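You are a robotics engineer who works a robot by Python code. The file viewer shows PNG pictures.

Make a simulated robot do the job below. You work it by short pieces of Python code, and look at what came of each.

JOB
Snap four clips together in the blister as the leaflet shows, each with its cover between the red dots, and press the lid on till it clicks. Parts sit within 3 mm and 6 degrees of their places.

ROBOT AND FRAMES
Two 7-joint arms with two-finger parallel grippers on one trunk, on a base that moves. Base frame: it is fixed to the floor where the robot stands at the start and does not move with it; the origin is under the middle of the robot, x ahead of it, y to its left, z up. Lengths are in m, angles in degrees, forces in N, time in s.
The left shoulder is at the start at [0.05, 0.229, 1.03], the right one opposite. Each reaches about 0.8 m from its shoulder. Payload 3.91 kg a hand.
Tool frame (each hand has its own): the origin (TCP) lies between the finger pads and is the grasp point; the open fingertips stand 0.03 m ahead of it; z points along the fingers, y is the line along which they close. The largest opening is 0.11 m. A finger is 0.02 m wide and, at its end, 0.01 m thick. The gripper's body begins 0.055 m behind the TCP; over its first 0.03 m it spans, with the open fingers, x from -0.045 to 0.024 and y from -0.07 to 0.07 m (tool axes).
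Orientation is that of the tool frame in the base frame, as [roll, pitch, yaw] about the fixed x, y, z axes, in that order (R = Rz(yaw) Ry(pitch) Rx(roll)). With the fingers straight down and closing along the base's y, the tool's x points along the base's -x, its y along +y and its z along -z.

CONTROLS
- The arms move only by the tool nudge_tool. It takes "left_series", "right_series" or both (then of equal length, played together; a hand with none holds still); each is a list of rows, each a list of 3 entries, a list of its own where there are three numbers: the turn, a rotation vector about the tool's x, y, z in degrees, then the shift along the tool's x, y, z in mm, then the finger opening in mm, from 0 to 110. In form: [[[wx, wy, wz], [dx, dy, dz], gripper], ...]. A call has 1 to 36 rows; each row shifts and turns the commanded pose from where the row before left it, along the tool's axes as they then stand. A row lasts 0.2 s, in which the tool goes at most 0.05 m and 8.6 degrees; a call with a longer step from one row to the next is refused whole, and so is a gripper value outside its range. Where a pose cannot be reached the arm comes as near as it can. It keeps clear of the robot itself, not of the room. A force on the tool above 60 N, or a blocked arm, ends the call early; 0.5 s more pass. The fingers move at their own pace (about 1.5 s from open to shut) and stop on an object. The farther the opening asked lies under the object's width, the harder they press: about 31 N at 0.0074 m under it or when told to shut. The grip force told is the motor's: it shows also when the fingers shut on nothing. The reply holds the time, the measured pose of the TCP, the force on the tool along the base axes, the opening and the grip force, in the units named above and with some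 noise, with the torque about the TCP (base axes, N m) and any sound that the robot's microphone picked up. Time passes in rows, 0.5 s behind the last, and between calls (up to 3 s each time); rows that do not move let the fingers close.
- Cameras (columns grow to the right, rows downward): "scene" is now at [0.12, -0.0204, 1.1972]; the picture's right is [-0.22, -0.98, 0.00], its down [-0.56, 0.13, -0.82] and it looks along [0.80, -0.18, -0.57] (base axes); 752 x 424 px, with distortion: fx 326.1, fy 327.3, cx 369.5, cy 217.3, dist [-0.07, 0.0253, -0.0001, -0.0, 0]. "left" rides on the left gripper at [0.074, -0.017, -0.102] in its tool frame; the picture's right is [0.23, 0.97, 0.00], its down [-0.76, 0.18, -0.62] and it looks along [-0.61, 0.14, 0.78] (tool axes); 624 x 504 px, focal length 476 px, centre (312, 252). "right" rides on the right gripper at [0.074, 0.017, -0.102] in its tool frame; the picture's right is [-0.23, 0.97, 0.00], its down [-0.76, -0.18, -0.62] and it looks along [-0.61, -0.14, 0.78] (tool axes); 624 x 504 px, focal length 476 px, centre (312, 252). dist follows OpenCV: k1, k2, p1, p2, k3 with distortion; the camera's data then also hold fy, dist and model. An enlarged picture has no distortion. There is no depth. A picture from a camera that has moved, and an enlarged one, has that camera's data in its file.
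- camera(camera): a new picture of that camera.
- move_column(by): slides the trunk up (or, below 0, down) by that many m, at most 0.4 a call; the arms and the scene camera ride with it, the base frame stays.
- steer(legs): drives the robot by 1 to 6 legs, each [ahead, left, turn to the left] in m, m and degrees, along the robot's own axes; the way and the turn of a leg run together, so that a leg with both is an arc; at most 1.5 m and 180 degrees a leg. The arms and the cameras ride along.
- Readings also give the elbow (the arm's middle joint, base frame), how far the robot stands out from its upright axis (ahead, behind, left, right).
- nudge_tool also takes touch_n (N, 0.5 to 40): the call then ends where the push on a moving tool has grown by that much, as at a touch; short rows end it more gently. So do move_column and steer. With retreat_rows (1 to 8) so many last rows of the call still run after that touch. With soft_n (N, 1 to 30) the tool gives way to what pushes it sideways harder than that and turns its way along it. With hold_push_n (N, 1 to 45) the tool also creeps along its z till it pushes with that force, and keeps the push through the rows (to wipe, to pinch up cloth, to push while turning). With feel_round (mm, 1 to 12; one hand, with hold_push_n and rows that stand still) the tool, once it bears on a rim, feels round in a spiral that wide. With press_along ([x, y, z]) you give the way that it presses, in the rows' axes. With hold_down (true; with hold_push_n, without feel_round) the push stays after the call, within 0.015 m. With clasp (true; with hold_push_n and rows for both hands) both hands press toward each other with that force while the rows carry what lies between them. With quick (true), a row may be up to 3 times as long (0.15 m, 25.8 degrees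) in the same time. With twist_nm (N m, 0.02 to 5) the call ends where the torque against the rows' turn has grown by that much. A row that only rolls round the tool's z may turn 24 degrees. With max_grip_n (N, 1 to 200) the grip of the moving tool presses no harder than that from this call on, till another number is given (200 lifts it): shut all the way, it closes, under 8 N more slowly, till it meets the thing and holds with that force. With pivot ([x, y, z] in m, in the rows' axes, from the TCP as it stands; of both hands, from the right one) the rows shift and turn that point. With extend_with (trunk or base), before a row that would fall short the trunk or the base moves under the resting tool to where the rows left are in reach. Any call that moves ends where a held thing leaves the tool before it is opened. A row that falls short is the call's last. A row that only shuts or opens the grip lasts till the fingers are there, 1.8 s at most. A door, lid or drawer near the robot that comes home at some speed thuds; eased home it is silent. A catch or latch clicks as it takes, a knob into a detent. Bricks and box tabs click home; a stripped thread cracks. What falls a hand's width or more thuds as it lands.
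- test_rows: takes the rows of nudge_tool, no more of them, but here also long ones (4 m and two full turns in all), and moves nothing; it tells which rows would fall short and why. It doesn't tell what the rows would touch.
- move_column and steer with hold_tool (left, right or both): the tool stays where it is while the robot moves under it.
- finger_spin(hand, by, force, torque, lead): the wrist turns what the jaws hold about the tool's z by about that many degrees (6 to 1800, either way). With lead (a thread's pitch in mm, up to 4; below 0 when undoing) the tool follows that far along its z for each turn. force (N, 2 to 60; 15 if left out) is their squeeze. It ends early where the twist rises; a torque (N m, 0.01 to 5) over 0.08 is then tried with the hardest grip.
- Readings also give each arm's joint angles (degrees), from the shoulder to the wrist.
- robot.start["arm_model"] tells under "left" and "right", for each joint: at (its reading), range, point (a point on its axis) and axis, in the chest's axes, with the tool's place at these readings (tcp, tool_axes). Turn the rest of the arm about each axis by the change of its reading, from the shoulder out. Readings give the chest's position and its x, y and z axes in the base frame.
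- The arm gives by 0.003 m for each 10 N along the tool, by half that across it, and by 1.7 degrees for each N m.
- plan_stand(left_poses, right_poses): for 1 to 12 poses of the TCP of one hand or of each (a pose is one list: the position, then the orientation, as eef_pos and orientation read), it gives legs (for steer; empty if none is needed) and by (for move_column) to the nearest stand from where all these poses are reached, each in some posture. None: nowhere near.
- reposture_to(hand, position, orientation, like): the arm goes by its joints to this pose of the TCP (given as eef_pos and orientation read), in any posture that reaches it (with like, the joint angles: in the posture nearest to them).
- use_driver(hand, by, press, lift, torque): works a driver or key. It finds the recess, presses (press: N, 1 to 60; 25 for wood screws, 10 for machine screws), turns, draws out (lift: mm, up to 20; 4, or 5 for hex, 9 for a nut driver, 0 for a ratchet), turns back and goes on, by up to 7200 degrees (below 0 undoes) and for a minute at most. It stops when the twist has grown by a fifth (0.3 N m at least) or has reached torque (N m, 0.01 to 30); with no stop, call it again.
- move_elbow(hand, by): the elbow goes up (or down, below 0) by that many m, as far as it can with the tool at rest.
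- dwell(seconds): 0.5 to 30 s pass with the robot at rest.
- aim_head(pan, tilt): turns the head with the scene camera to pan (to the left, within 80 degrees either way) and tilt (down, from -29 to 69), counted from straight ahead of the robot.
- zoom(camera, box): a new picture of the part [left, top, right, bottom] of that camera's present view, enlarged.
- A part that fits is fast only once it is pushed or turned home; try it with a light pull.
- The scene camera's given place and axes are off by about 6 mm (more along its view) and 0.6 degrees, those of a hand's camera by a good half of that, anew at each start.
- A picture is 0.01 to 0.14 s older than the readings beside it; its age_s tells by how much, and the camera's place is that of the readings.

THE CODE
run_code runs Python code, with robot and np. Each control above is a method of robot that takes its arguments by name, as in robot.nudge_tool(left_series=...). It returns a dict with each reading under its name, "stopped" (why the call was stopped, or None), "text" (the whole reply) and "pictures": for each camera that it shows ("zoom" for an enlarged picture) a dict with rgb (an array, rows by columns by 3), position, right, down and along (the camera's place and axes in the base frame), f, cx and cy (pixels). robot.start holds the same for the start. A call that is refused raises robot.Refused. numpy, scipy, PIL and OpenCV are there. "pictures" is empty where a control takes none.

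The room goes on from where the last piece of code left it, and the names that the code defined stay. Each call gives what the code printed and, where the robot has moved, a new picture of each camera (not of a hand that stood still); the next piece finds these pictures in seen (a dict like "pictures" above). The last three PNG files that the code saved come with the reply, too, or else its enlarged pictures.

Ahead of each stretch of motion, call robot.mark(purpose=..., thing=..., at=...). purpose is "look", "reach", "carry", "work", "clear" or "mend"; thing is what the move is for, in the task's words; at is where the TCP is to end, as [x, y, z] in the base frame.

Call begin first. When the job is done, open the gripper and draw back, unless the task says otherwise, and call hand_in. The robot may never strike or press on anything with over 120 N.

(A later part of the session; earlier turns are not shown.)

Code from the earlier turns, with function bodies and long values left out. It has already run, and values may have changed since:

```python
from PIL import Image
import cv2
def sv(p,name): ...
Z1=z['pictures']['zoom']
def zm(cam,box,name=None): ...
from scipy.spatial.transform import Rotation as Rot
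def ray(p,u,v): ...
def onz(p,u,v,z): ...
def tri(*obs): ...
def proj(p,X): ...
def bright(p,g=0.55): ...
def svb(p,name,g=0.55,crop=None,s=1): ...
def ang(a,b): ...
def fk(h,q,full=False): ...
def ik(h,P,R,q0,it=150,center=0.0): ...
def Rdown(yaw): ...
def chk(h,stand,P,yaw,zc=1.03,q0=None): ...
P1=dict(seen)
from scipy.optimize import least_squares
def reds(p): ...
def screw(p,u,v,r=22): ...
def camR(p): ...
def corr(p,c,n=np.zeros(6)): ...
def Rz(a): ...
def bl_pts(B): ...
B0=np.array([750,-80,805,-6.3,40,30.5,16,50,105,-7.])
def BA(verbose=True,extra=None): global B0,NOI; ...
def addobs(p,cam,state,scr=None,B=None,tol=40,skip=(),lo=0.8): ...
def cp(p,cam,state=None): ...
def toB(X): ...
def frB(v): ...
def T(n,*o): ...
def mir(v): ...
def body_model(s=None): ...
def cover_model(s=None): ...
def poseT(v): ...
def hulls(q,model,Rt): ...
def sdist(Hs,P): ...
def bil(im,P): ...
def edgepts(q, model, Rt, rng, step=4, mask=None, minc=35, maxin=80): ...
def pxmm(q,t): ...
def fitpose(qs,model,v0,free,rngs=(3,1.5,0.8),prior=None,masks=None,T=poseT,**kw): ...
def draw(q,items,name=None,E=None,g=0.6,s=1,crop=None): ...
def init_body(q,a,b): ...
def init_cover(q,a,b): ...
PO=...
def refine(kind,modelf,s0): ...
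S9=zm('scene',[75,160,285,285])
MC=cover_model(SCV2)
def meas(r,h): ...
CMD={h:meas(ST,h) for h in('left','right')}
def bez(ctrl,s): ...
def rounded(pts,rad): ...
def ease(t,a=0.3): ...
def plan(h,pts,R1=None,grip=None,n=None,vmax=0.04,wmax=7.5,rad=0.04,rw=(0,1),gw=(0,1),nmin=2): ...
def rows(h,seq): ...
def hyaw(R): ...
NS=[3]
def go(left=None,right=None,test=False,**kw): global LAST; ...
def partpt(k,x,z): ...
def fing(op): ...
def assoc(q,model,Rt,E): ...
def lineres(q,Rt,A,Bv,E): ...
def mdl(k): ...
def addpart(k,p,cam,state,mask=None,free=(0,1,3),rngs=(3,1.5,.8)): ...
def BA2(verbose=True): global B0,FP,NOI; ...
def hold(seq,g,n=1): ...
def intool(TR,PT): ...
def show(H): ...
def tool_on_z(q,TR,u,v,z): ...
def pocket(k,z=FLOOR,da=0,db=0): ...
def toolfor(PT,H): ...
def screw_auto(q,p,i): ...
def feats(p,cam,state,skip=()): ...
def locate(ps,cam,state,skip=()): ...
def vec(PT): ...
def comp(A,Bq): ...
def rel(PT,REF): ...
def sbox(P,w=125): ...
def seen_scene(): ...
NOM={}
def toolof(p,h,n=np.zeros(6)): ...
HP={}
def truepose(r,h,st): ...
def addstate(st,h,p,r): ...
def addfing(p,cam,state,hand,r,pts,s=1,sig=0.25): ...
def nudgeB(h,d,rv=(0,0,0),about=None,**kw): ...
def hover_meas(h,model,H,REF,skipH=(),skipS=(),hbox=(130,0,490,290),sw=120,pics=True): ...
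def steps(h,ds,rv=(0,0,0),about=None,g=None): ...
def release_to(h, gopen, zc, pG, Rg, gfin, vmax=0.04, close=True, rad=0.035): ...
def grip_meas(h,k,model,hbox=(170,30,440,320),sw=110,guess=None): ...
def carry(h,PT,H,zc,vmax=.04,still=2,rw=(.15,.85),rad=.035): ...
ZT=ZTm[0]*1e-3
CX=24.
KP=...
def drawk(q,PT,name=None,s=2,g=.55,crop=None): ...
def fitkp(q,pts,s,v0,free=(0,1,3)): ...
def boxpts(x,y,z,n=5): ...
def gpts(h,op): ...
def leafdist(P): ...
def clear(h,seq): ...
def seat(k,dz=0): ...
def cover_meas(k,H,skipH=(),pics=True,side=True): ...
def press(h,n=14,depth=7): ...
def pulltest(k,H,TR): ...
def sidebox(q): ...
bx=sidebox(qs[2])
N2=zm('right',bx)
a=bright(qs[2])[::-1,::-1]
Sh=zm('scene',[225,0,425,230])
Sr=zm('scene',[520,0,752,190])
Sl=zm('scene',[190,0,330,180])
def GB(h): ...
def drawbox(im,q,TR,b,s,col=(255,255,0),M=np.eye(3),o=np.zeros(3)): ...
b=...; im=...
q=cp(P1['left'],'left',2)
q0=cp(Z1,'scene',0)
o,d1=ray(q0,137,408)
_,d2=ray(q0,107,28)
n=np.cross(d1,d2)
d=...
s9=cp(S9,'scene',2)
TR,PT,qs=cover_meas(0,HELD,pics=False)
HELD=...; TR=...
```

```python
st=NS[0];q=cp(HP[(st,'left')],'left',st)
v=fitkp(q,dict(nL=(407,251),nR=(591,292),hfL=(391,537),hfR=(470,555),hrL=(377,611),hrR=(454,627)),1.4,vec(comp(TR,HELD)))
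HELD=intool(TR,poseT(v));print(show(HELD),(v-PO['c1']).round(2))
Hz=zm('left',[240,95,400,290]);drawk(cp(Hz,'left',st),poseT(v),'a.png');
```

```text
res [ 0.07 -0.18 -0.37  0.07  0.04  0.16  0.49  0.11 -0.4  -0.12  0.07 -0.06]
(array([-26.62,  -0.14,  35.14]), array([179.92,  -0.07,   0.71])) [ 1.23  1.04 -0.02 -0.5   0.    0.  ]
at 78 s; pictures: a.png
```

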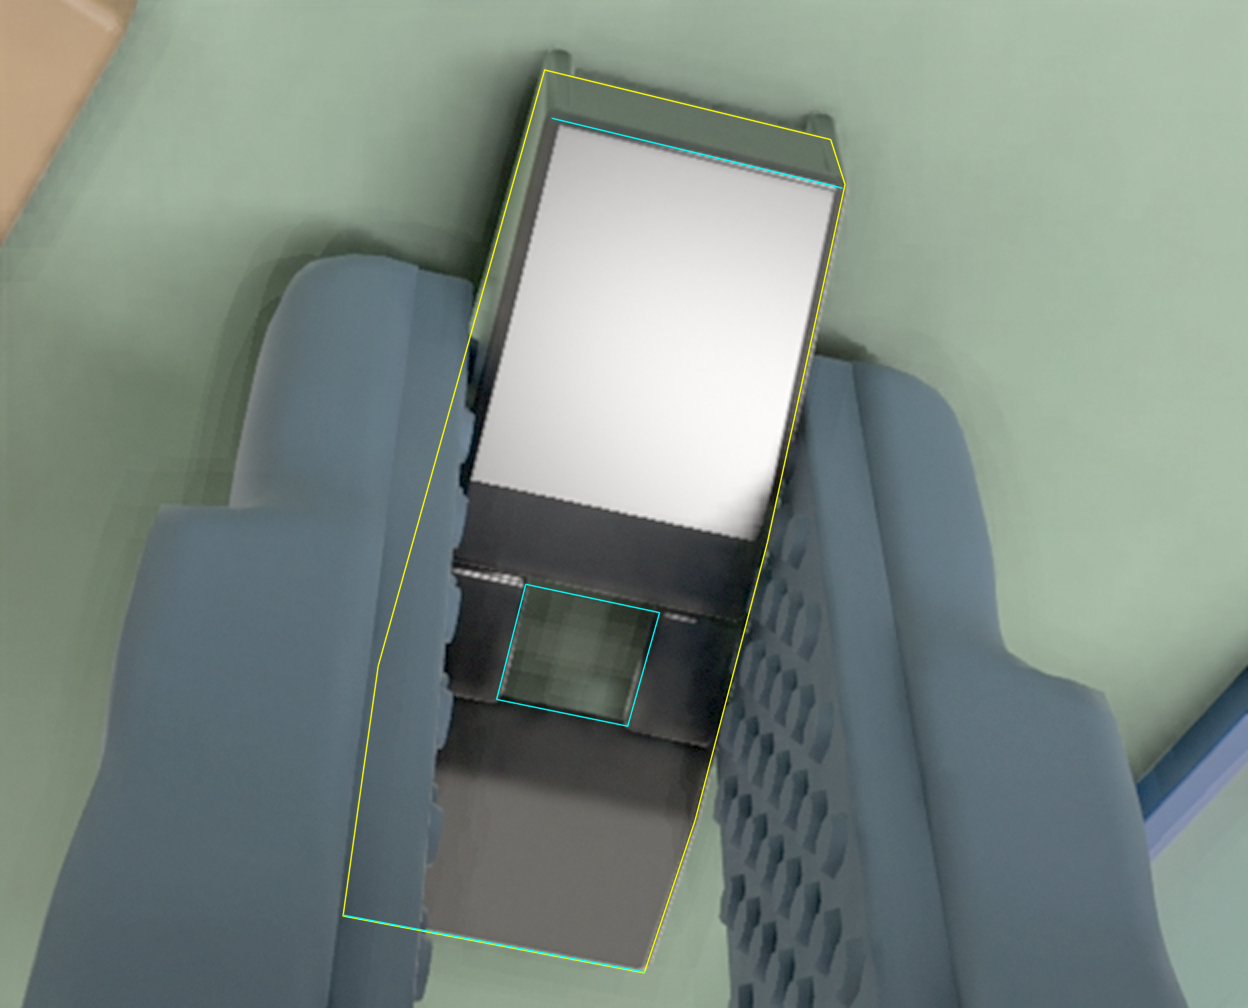

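```python
CMD['left']=TR
seq=carry('left',seat(1,17.5),HELD,0.900,rad=.03)
print([ (toB(s[1]).round(0).tolist(),round(hyaw(s[0]))) for s in seq])
robot.mark(purpose='carry',thing='second cover to the body in the second pocket',at=seq[-1][1].tolist())
r=go(left=seq)
TR,PT,qs=cover_meas(1,HELD)
```

```text
[([-65.0, 149.0, 30.0], 15), ([-65.0, 149.0, 54.0], 14), ([-60.0, 135.0, 84.0], 9), ([-49.0, 100.0, 87.0], 5), ([-37.0, 64.0, 87.0], 0), ([-26.0, 31.0, 83.0], -4), ([-23.0, 20.0, 64.0], -5), ([-23.0, 20.0, 56.0], -5), ([-23.0, 20.0, 56.0], -5), ([-23.0, 20.0, 56.0], -5)]
t 79.9 rows 10 stopped: None ["left joints allow a turn about the tool's z of: [80.0, -300.0]"]
left pos [ 0.7254 -0.0586  0.8703] err mm [ 0.3 -1.4  1.1] rot err [0.09 0.12 0.07] F [0.8, 0.0, 1.2] T [0.02, -0.03, -0.01] open 0.0173 31.3 q [104.6, 20.5, -99.0, 111.6, -78.3, 81.6, -89.8]
  left [2, 3, 5, 6, 10] [0.09 0.13 0.16 0.09 0.16]
  left [2, 3] [0.05 0.13]
 noise [-0.96 -1.8  -0.56 -0.04  0.01  0.15]
  scene [0, 2, 3, 5, 6, 7, 8, 9, 10, 11] [0.16 0.05 0.03 0.04 0.04 0.01 0.06 0.06 0.05 0.03]
 noise [ 0.15  0.22 -0.05 -0.02  0.01  0.01]
tool [ 0.7264 -0.0584  0.8681] from cmd [ 1.47 -1.06 -1.03]
predicted [ 1.31 -0.93 16.35  0.14  0.25  0.09]
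  right [9, 11] [0.02 0.02]
 noise [ 0.46  0.48  0.12  0.06 -0.11  0.  ]
at 80 s; pictures: scene, left, a.png, b.png, c.png
```

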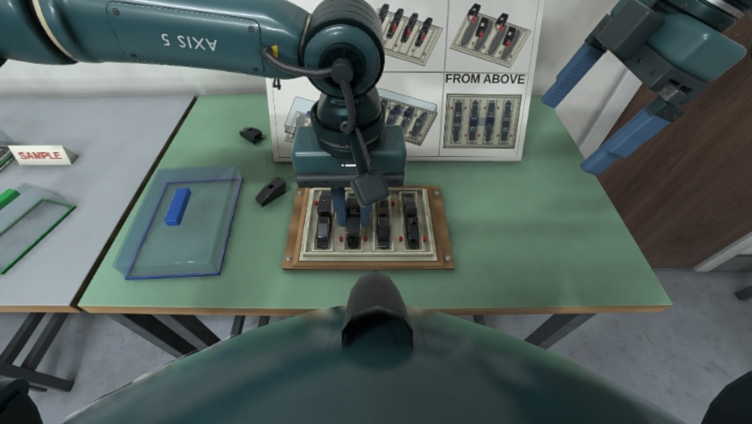

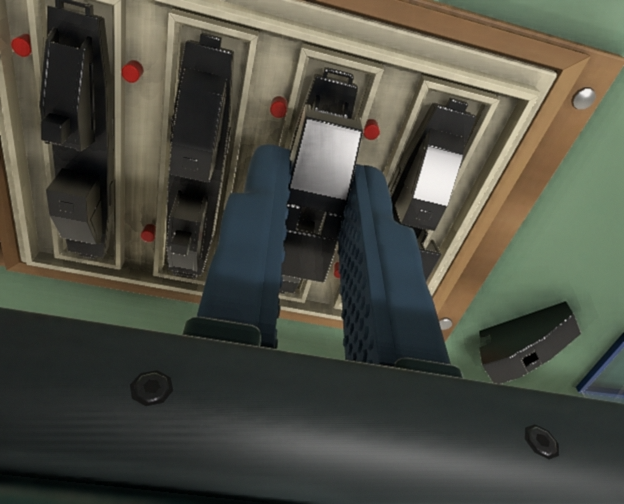

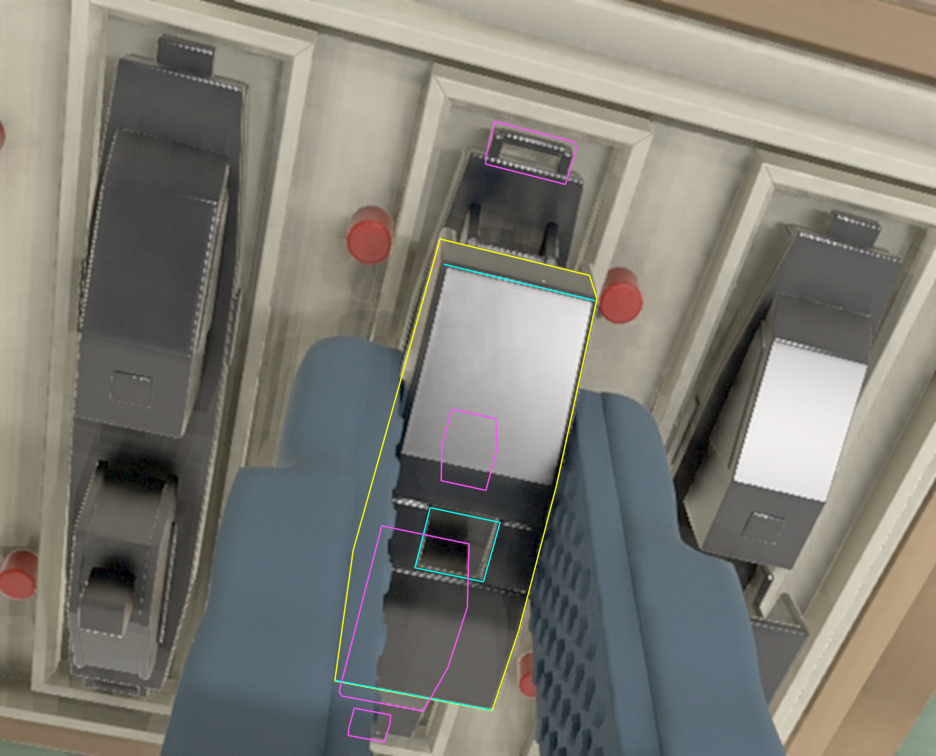

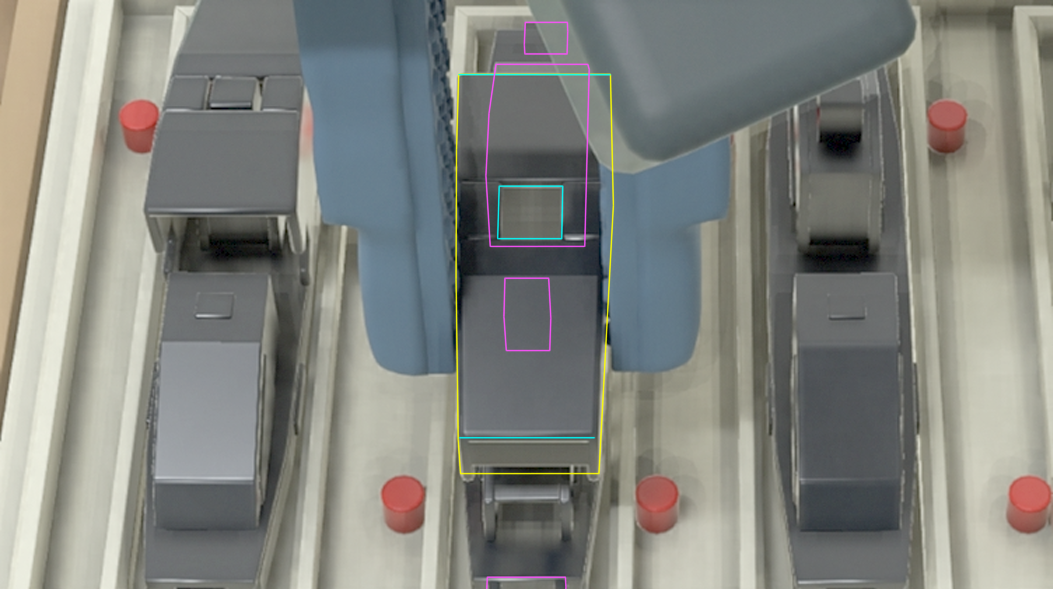

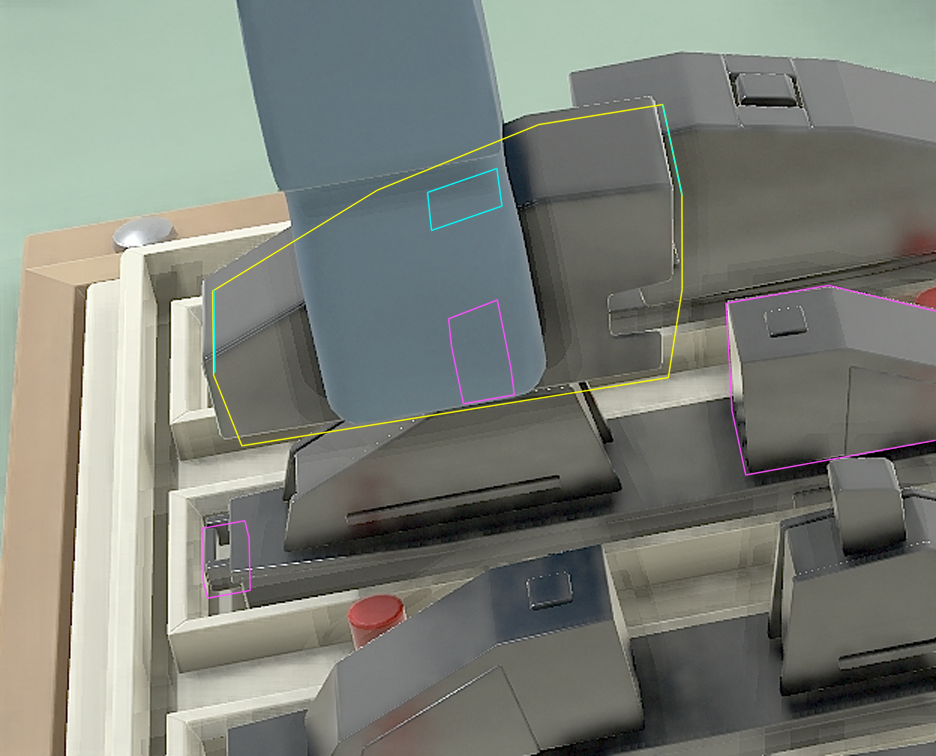

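```python
def fitoff(qs,PT,obs):
    # obs: list of (view index, key, u, v, scale); the side view is shown turned by 180 degrees
    def res(d):
        r=[d/3*.2]
        for i,k,u,v,s in obs:
            if i==2:u=624*s-1-u;v=504*s-1-v
            X=PT[0]@np.array(KP[k])*1e-3+PT[1]+Rz(B0[3])@d*1e-3;r.append((proj(qs[i],X)-[(u+.5)/s-.5,(v+.5)/s-.5])/pxmm(qs[i],X))
        return np.concatenate(r)
    o=least_squares(res,np.zeros(3),loss='soft_l1',f_scale=.3);print(' off',o.x.round(2),np.abs(o.fun[3:]).max().round(2));return PT[0],PT[1]+Rz(B0[3])@o.x*1e-3
PM=fitoff(qs,PT,[(2,'rR',653,97,1.5),(2,'rL',672,184,1.5),(2,'nL',204,358,1.5),(2,'nR',203,282,1.5),(1,'rR',459,75,1.4),(1,'nR',461,438,1.4),(1,'nL',595,438,1.4),(1,'hrR',499,184,1.4),(1,'hrL',563,184,1.4)])
e=rel(PM,seat(1));print(e.round(2));HELD=intool(TR,PM)
def lower(k,e,PM,tn=12):
    dz=e[2];d=[(-e[0],-e[1],-2),(0,0,-3),(0,0,-3),(0,0,-2.5),(0,0,-2)]+[(0,0,-1.5)]*3+[(0,0,-1)]*int(dz-17+8)
    return go(left=steps('left',d,-e[3:]*.8,PM[1]+PM[0]@[.024,0,0]),touch_n=tn)
robot.mark(purpose='work',thing='snap the second cover onto its body',at=toolfor(seat(1),HELD)[1].tolist())
r=lower(1,e,PM)
TR,PT,qs=cover_meas(1,HELD)
```

```text
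off [-0.83 -0.16  1.22] 0.59
[ 0.48 -1.09 17.58  0.14  0.25  0.09]
t 83.2 rows 16 stopped: stopped in row 14 (left hand): the force on the tool changed by as much as was asked; the commanded pose now lies on the row's line, as far along as the tool got ["left joints allow a turn about the tool's z of: [80.0, -300.0]", 'heard: snap', "stopped in row 14 (left hand): the force on the tool changed by as much as was asked; the commanded pose now lies on the row's line, as far along as the tool got"]
left pos [ 0.7246 -0.0592  0.8511] err mm [-0.  -3.2  6.9] rot err [ 0.06 -0.28  0.14] F [0.7, -0.2, 2.5] T [-0.01, -0.01, -0.04] open 0.0173 30.6 q [103.0, 20.3, -100.5, 112.2, -81.0, 80.1, -88.8]
  left [2, 3, 6, 10] [0.07 0.09 0.19 0.04]
  left [2, 3] [0.04 0.06]
 noise [ 0.12 -0.31 -1.46 -0.03  0.04  0.07]
  scene [0, 2, 3, 5, 6, 7, 9, 10, 11] [0.11 0.08 0.1  0.05 0.05 0.02 0.03 0.03 0.03]
 noise [ 0.36  0.47 -0.16 -0.05  0.03 -0.01]
tool [ 0.726  -0.0582  0.851 ] from cmd [ 1.6  -2.07  6.86]
predicted [ 0.33 -0.97  0.7   0.11 -0.29  0.05]
  right [9, 11] [0.02 0.03]
 noise [ 0.48  0.55 -0.04  0.05 -0.09 -0.01]
at 83 s; pictures: scene, left, a.png, b.png, c.png
```

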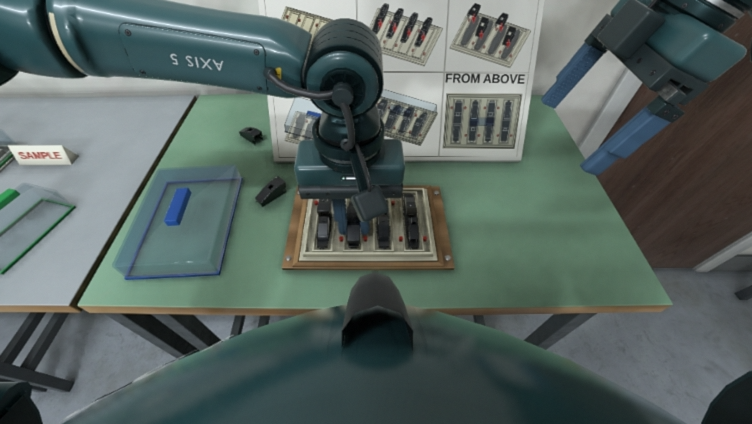

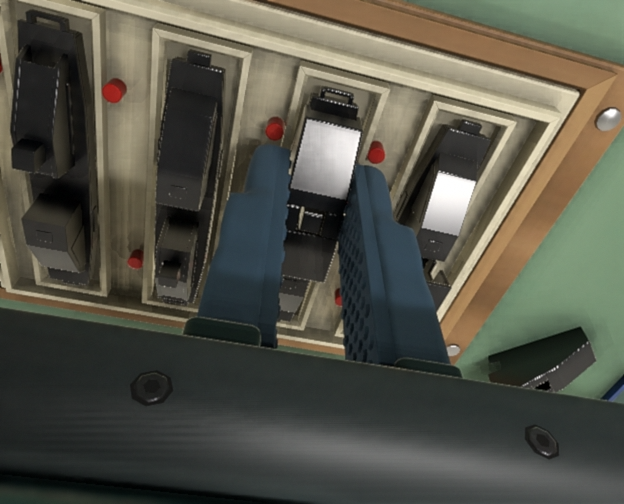

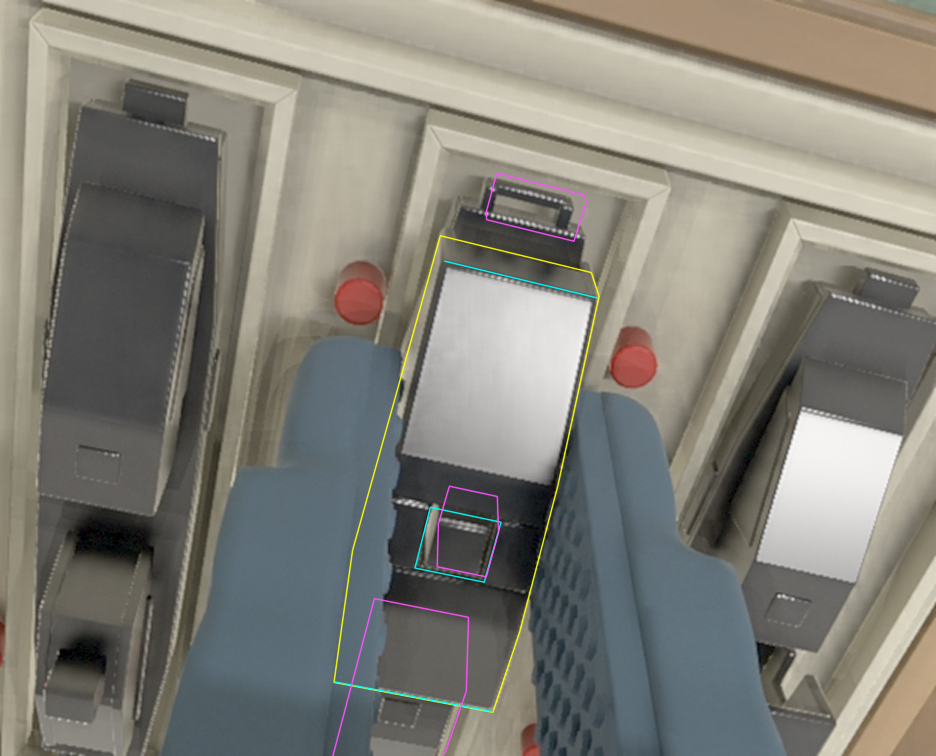

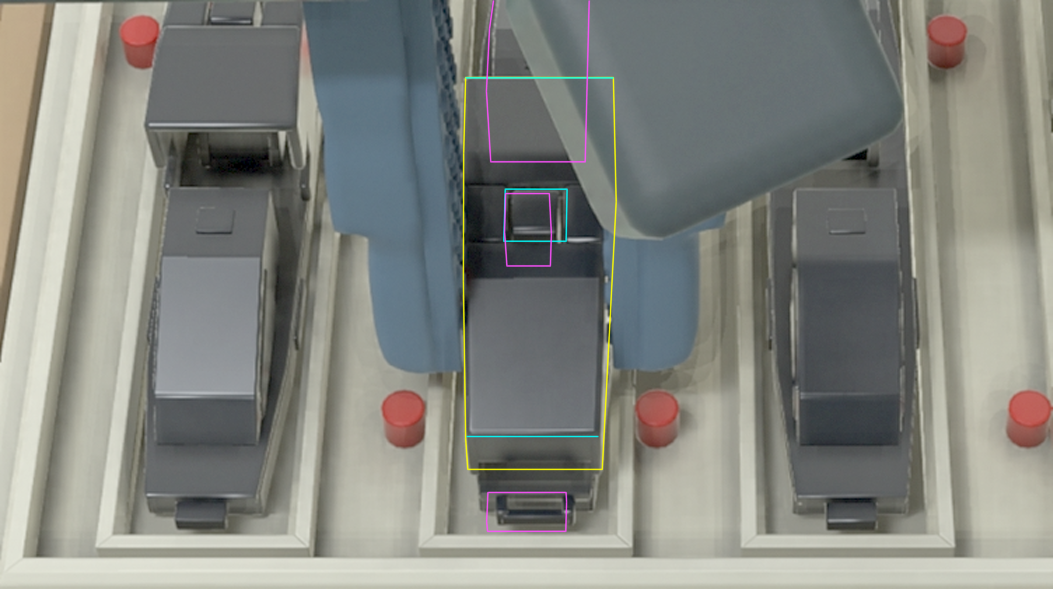

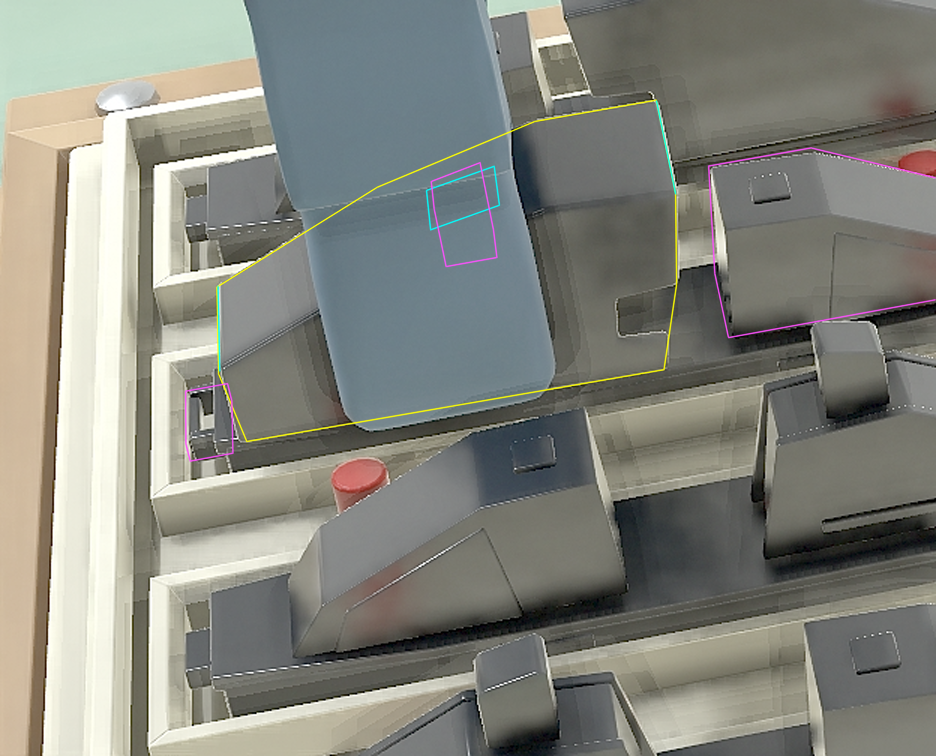

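```python
def pull(qs,TR,db=0,da=0):
    CMD['left']=TR
    robot.mark(purpose='work',thing='try the snapped cover with a light pull',at=(TR[1]+[0,0,.003]).tolist())
    r=go(left=steps('left',[(da,db,1.5),(0,0,1.5),(0,0,0)]))
    N2=zm('right',sidebox(qs[2]));a=bright(qs[2])[::-1,::-1];b=bright(N2)[::-1,::-1]
    Image.fromarray(cv2.resize(np.dstack([a[...,1],b[...,1],b[...,1]]),None,fx=1.6,fy=1.6,interpolation=cv2.INTER_CUBIC)).save('b.png')
pull(qs,TR,db=.6)
```

```text
t 84.0 rows 3 stopped: None ["left joints allow a turn about the tool's z of: [80.0, -300.0]"]
left pos [ 0.7263 -0.0564  0.8551] err mm [0.3 1.2 1.1] rot err [-0.04 -0.08  0.02] F [0.4, -0.5, -0.3] T [-0.01, 0.01, 0.0] open 0.0173 31.1 q [103.2, 20.5, -100.3, 112.4, -80.9, 80.3, -88.9]
at 84 s; pictures: scene, b.png
```

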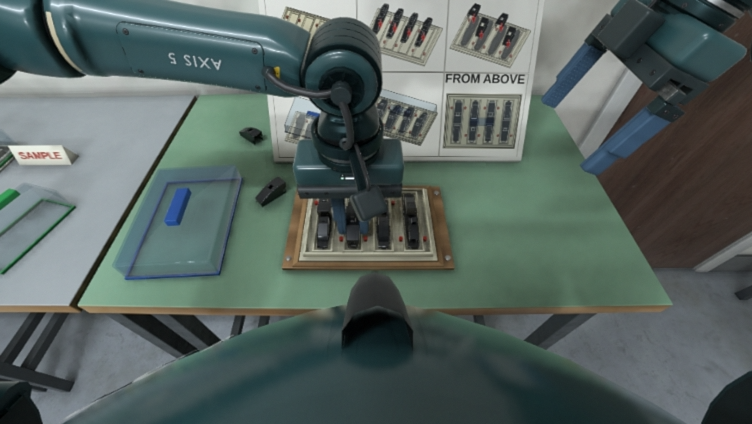

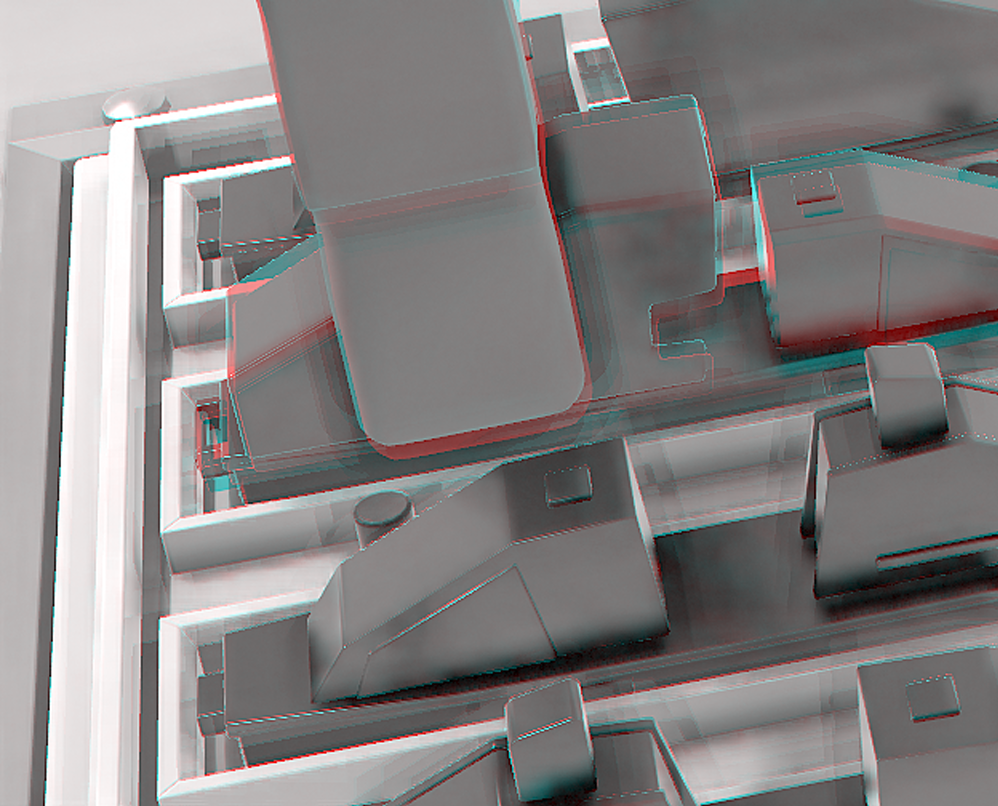

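```python
def setdown(k,name):
    robot.mark(purpose='carry',thing=name+' back onto the pocket floor',at=(CMD['left'][1]-[0,0,.003]).tolist())
    r=go(left=steps('left',[(0,0,-1)]*7),touch_n=4)
    TR,PT,qs=cover_meas(k,HELD,pics=False);CMD['left']=TR;return TR,rel(PT,seat(k))
TR,e=setdown(1,'second clip')
pG=partpt('c2',CX,ZT+.0355)
s0,s1=release_to('left',27,0.897,pG,Rdown(PO['c2'][3]),30,vmax=.04)
print(len(s1),clear('left',s1),[(toB(s[1]).round(0).tolist(),round(hyaw(s[0]))) for s in s1[::3]])
print(robot.test_rows(left_series=rows('left',s0+s1))['text'])
```

```text
t 85.7 rows 7 stopped: stopped in row 6 (left hand): the force on the tool changed by as much as was asked; the commanded pose now lies on the row's line, as far along as the tool got ["left joints allow a turn about the tool's z of: [80.0, -300.0]", "stopped in row 6 (left hand): the force on the tool changed by as much as was asked; the commanded pose now lies on the row's line, as far along as the tool got"]
left pos [ 0.7254 -0.0574  0.8514] err mm [-0.6  0.2  4.4] rot err [-0.14 -0.07  0.02] F [-0.6, -0.1, 1.0] T [-0.02, 0.01, -0.01] open 0.0173 31.3 q [103.0, 20.5, -100.4, 112.4, -81.1, 80.2, -88.9]
  left [2, 3, 6, 10] [0.06 0.1  0.11 0.04]
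  left [2, 3] [0.06 0.03]
 noise [-0.26 -0.28 -1.01  0.03  0.06  0.07]
  scene [0, 2, 3, 6, 7, 9, 10, 11] [0.09 0.09 0.05 0.06 0.03 0.03 0.03 0.04]
 noise [ 0.44  0.55 -0.1  -0.06  0.04 -0.02]
tool [ 0.726  -0.0571  0.8511] from cmd [-0.07  0.49  4.12]
predicted [ 0.21  0.09  0.78  0.06 -0.2   0.08]
  right [9, 11] [0.02 0.03]
 noise [ 0.51  0.54 -0.05  0.05 -0.11 -0.01]
36 {'fing': 38, 'body': 49, 'motor': 91, 'cam': 33, 'wrist': 103} [([-22.0, 20.0, 39.0], -5), ([-22.0, 20.0, 45.0], -5), ([-21.0, 21.0, 59.0], -5), ([-16.0, 30.0, 78.0], 7), ([-2.0, 52.0, 84.0], 29), ([12.0, 76.0, 84.0], 51), ([26.0, 99.0, 84.0], 74), ([41.0, 123.0, 84.0], 96), ([53.0, 144.0, 73.0], 118), ([57.0, 150.0, 50.0], 129), ([57.0, 150.0, 34.0], 129), ([57.0, 150.0, 25.0], 129)]
Traceback (most recent call last):
  File "code66", line 10, in <module>
    print(robot.test_rows(left_series=rows('left',s0+s1))['text'])
          ~~~~~~~~~~~~~~~^^^^^^^^^^^^^^^^^^^^^^^^^^^^^^^^
Refused: the rows must be a list of 1 to 36 entries
at 86 s; pictures: scene, 247_zoom.png, 248_zoom.png, 249_zoom.png
```

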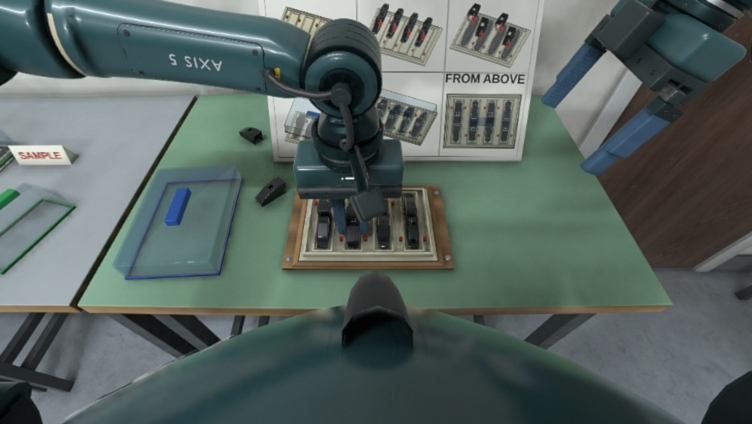

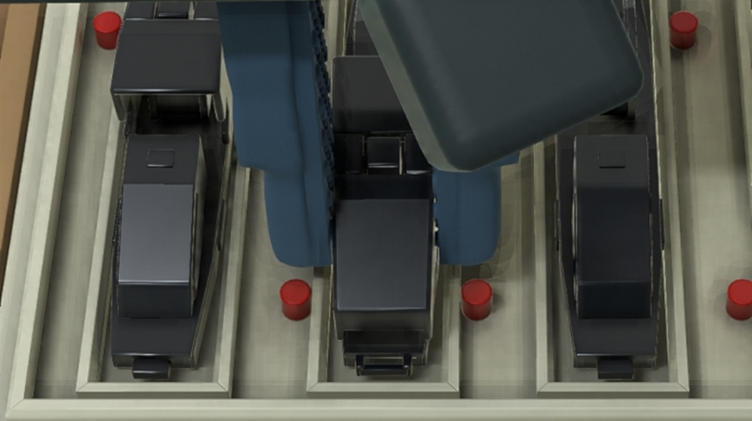

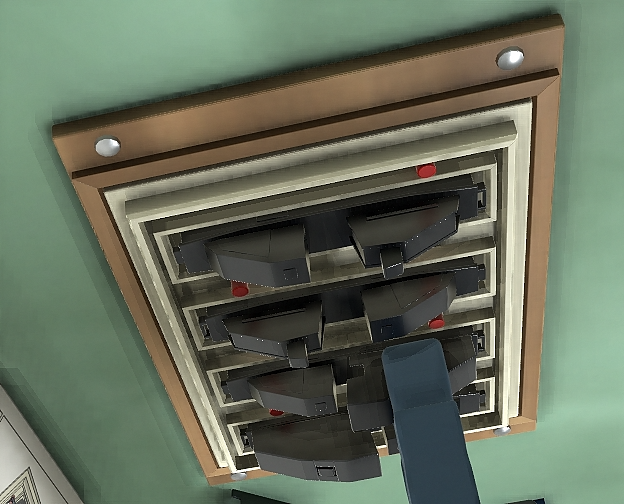

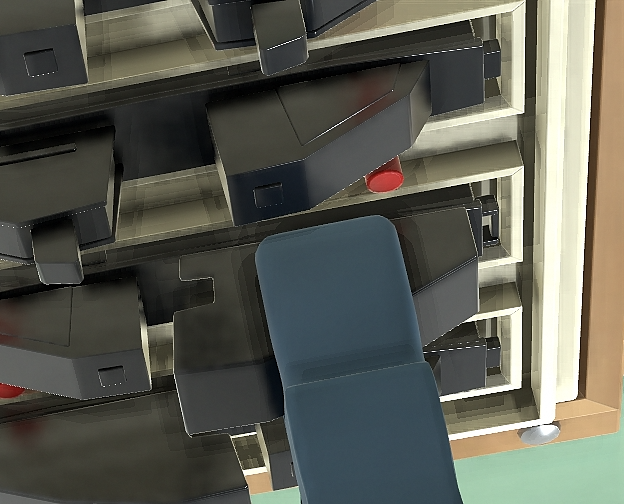

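```python
def plan2(h,wps,R1,g0,g1,vmax=.04,wmax=8.2,rad=.035,gw=(.2,.5),acc=2.5,rv=None):
    # wps: (point, share of the turn)
    R0,p0=CMD[h];rv=Rot.from_matrix(R0.T@R1).as_rotvec() if rv is None else rv;th=np.degrees(np.linalg.norm(rv))
    k=1e-4*max(th,1)
    C=rounded([np.r_[p0,0]]+[np.r_[p,w*k] for p,w in wps],rad);D=np.diff(C,axis=0)
    s=np.r_[0,np.cumsum(np.maximum(np.linalg.norm(D[:,:3],axis=1)/vmax,np.abs(D[:,3])/k*th/wmax)+1e-9)]
    N=int(np.ceil(s[-1]+acc));u=ease(np.arange(1,N+1)/N,min(acc/N,.5))*s[-1];X=np.stack([np.interp(u,s,C[:,i]) for i in range(4)],1)
    G=g0+(g1-g0)*np.clip((np.arange(1,N+1)/N-gw[0])/(gw[1]-gw[0]),0,1)
    return [(R0@Rot.from_rotvec(rv*x[3]/k).as_matrix(),x[:3],g) for x,g in zip(X,G)]
p0=CMD['left'][1]
s1=plan2('left',[([p0[0],p0[1],.897],.04),([pG[0],pG[1],.897],1),(pG,1)],Rdown(PO['c2'][3]),27,30,vmax=.03,rad=.025)
print(len(s1),clear('left',s1),[(toB(s[1]).round(0).tolist(),round(hyaw(s[0]))) for s in s1])
t=robot.test_rows(left_series=rows('left',s1))['text'];print(t)
```

```text
21 {'fing': 38, 'body': 49, 'motor': 91, 'cam': 33, 'wrist': 103} [([-22.0, 20.0, 44.0], -5), ([-22.0, 20.0, 62.0], -2), ([-18.0, 26.0, 78.0], 5), ([-14.0, 33.0, 83.0], 13), ([-9.0, 41.0, 84.0], 21), ([-4.0, 49.0, 84.0], 29), ([1.0, 58.0, 84.0], 38), ([6.0, 66.0, 84.0], 46), ([11.0, 74.0, 84.0], 54), ([16.0, 82.0, 84.0], 62), ([21.0, 90.0, 84.0], 70), ([26.0, 98.0, 84.0], 78), ([31.0, 106.0, 84.0], 86), ([36.0, 114.0, 84.0], 94), ([41.0, 123.0, 84.0], 102), ([45.0, 131.0, 84.0], 111), ([50.0, 139.0, 82.0], 119), ([55.0, 147.0, 74.0], 127), ([57.0, 150.0, 47.0], 129), ([57.0, 150.0, 29.0], 129), ([57.0, 150.0, 23.0], 129)]
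every row is in reach
at 86 s; pictures: scene
```

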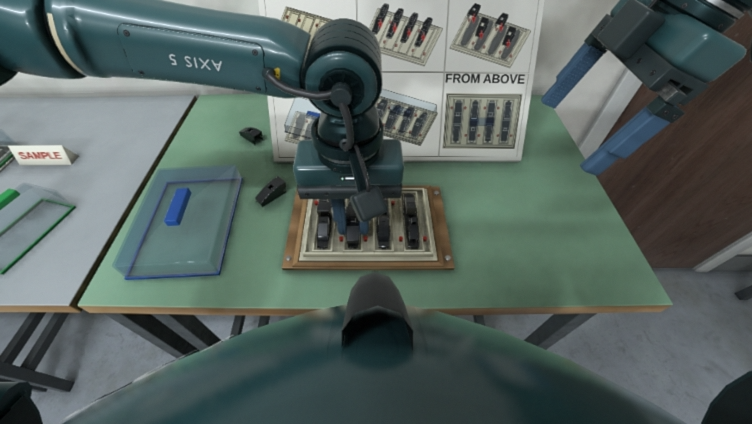

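```python
s1=plan2('left',[([p0[0],p0[1],.897],.02),([pG[0],pG[1],.897],1),(pG,1)],Rdown(PO['c2'][3]),27,30,vmax=.025,rad=.025,acc=4)
robot.mark(purpose='clear',thing='second clip',at=p0.tolist())
r=go(left=[(*CMD['left'],27)])
robot.mark(purpose='reach',thing='third cover',at=pG.tolist())
r=go(left=hold(hold(s1,30,1),0))
TR,HELD=grip_meas('left','c2',MC,hbox=(240,85,400,275),sw=80)
st=NS[0];drawk(cp(HP[(st,'left')],'left',st),comp(TR,HELD),'a.png');
```

```text
t 86.6 rows 1 stopped: None ["left joints allow a turn about the tool's z of: [80.0, -300.0]"]
left pos [ 0.7254 -0.0574  0.8514] err mm [-0.6 -0.3  0.3] rot err [-0.09 -0.16 -0.01] F [-0.1, 0.0, -0.1] T [0.02, 0.02, -0.01] open 0.0272 0.1 q [102.9, 20.5, -100.4, 112.4, -81.1, 80.2, -88.8]
t 92.5 rows 26 stopped: None ["left joints allow a turn about the tool's z of: [190.0, -160.0]"]
left pos [0.8169 0.0633 0.8339] err mm [-1.1 -0.  -1.9] rot err [-0.22 -0.05 -0.12] F [0.2, -0.3, 0.9] T [0.01, 0.01, 0.0] open 0.0177 31.3 q [109.5, 37.9, -114.9, 106.7, -78.4, 73.6, 19.4]
  scene [0, 1, 2, 3, 4, 5, 6, 7, 8, 9, 10, 11] [0.11 0.08 0.09 0.05 0.05 0.03 0.09 0.04 0.05 0.1  0.07 0.04]
 noise [ 0.31  0.71 -0.02 -0.07  0.03 -0.02]
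hand  [0.72 0.44 0.04 3.63] 140 0.241
in tool [23.97 -0.47 34.3 ] [179.81   0.21 176.19]
scene [-0.29  0.02  0.04  0.06] 96 0.062
tool [0.8184 0.0636 0.8345] from cmd [ 0.43  0.33 -1.29]
at 93 s; pictures: scene, left, b.png, a.png
```

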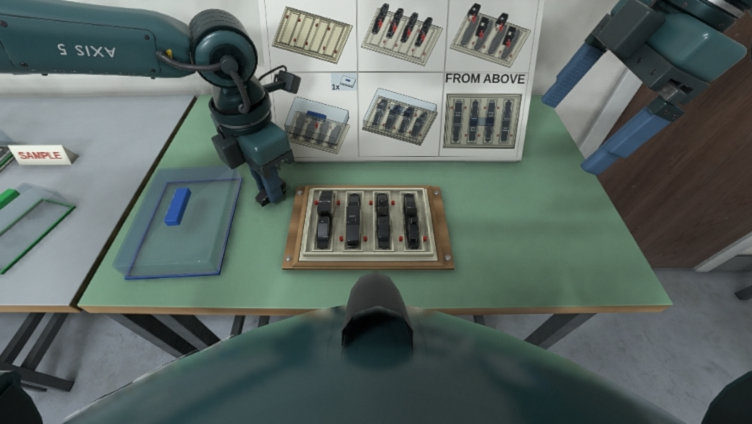

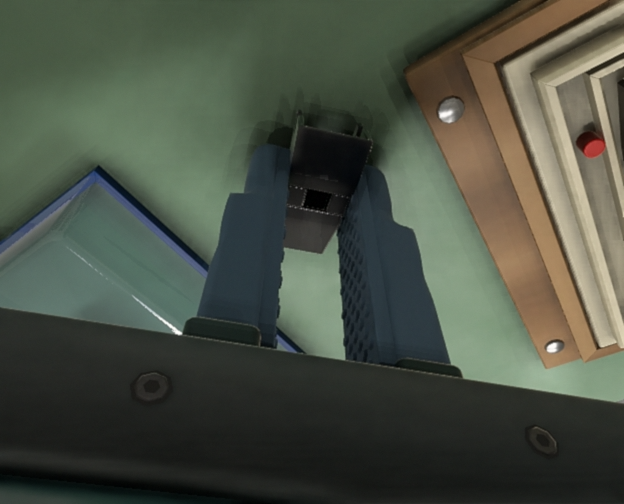

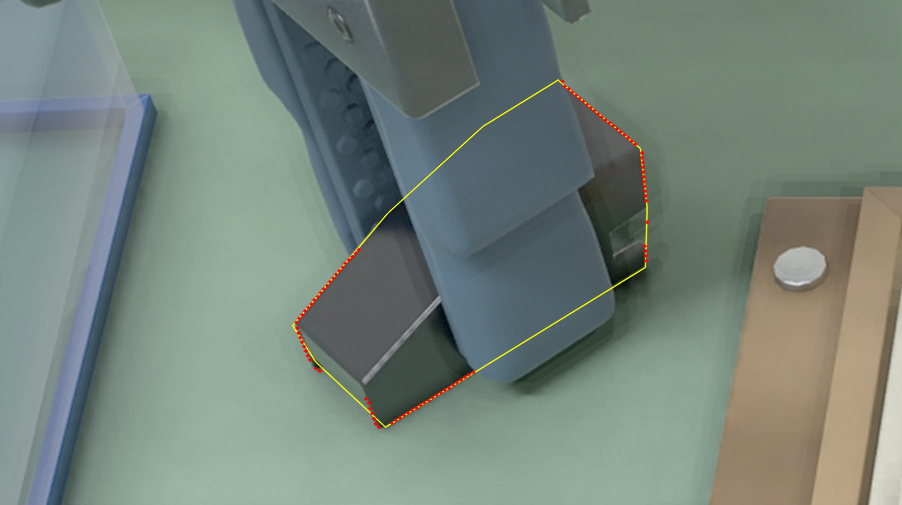

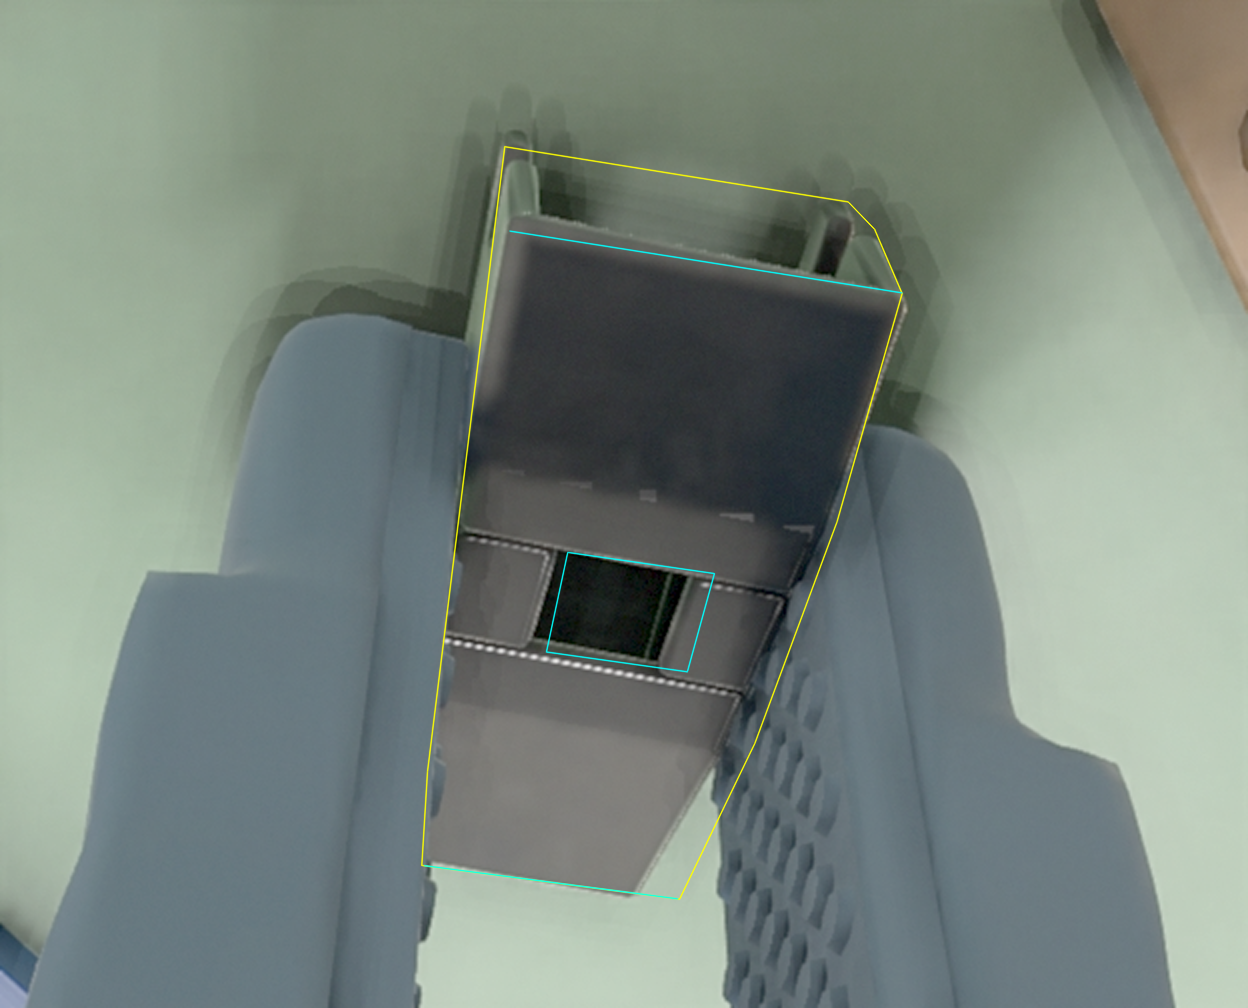

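```python
q=cp(HP[(st,'left')],'left',st)
v=fitkp(q,dict(rR=(513,221),rL=(903,303),nL=(633,892),hrR=(553,547),hrL=(693,574),hfR=(530,643),hfL=(661,667)),2,vec(comp(TR,HELD)))
HELD=intool(TR,poseT(v));print(show(HELD),(v-PO['c2']).round(2))
CMD['left']=TR
Rt,pt=toolfor(seat(3,17.5),HELD);p0=TR[1]
seq=hold(plan2('left',[([p0[0],p0[1],.900],0),([pt[0],pt[1],.900],1),(pt,1)],Rt,0,0,vmax=.032,rad=.03,acc=3.5),0,2)
print(len(seq),clear('left',seq),[(toB(s[1]).round(0).tolist(),round(hyaw(s[0]))) for s in seq])
t=robot.test_rows(left_series=rows('left',seq))['text'];print(t)
if 'every row' in t and np.abs(v-PO['c2'])[[0,1,3]].max()<2:
    robot.mark(purpose='carry',thing='third cover to the body in the fourth pocket',at=pt.tolist())
    r=go(left=seq)
    TR,PT,qs=cover_meas(3,HELD)
```

```text
res [ 0.08 -0.1  -0.08 -0.01  0.07  0.28 -0.09 -0.13  0.18 -0.04 -0.39  0.02  0.07  0.18]
(array([24.01, -0.33, 34.3 ]), array([179.83,   0.22, 179.6 ])) [0.64 0.31 0.04 0.22 0.   0.  ]
15 {'fing': 42, 'body': 50, 'motor': 93, 'cam': 34, 'wrist': 104} [([57.0, 150.0, 26.0], 129), ([57.0, 150.0, 40.0], 129), ([57.0, 150.0, 62.0], 129), ([51.0, 134.0, 85.0], 133), ([40.0, 105.0, 87.0], 139), ([29.0, 75.0, 87.0], 145), ([19.0, 45.0, 87.0], 151), ([8.0, 16.0, 87.0], 157), ([-3.0, -14.0, 87.0], 164), ([-14.0, -42.0, 86.0], 170), ([-20.0, -58.0, 73.0], 173), ([-21.0, -60.0, 60.0], 174), ([-21.0, -60.0, 55.0], 174), ([-21.0, -60.0, 55.0], 174), ([-21.0, -60.0, 55.0], 174)]
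every row is in reach
t 95.6 rows 15 stopped: None ["left joints allow a turn about the tool's z of: [260.0, -120.0]"]
left pos [ 0.7175 -0.1387  0.8679] err mm [-1.  -1.5 -0.3] rot err [ 0.26 -0.11  0.18] F [0.5, -1.0, -0.1] T [-0.03, 0.01, 0.0] open 0.0177 31.0 q [116.2, 2.5, -110.0, 99.3, -65.7, 69.1, 87.6]
 noise [0. 0. 0. 0. 0. 0.]
  scene [0, 1, 2, 3, 4, 5, 6, 7, 8, 10, 11] [0.15 0.07 0.1  0.05 0.05 0.02 0.06 0.03 0.05 0.03 0.06]
 noise [ 0.2   0.35 -0.05 -0.04  0.01  0.01]
tool [ 0.7203 -0.1378  0.8686] from cmd [ 1.89 -0.44  0.41]
predicted [ 1.92 -0.3  17.93  0.29 -0.06 -0.08]
  right [9, 11] [0.03 0.03]
 noise [ 0.48  0.61 -0.03  0.06 -0.13  0.01]
at 96 s; pictures: scene, left, a.png, b.png, c.png
```

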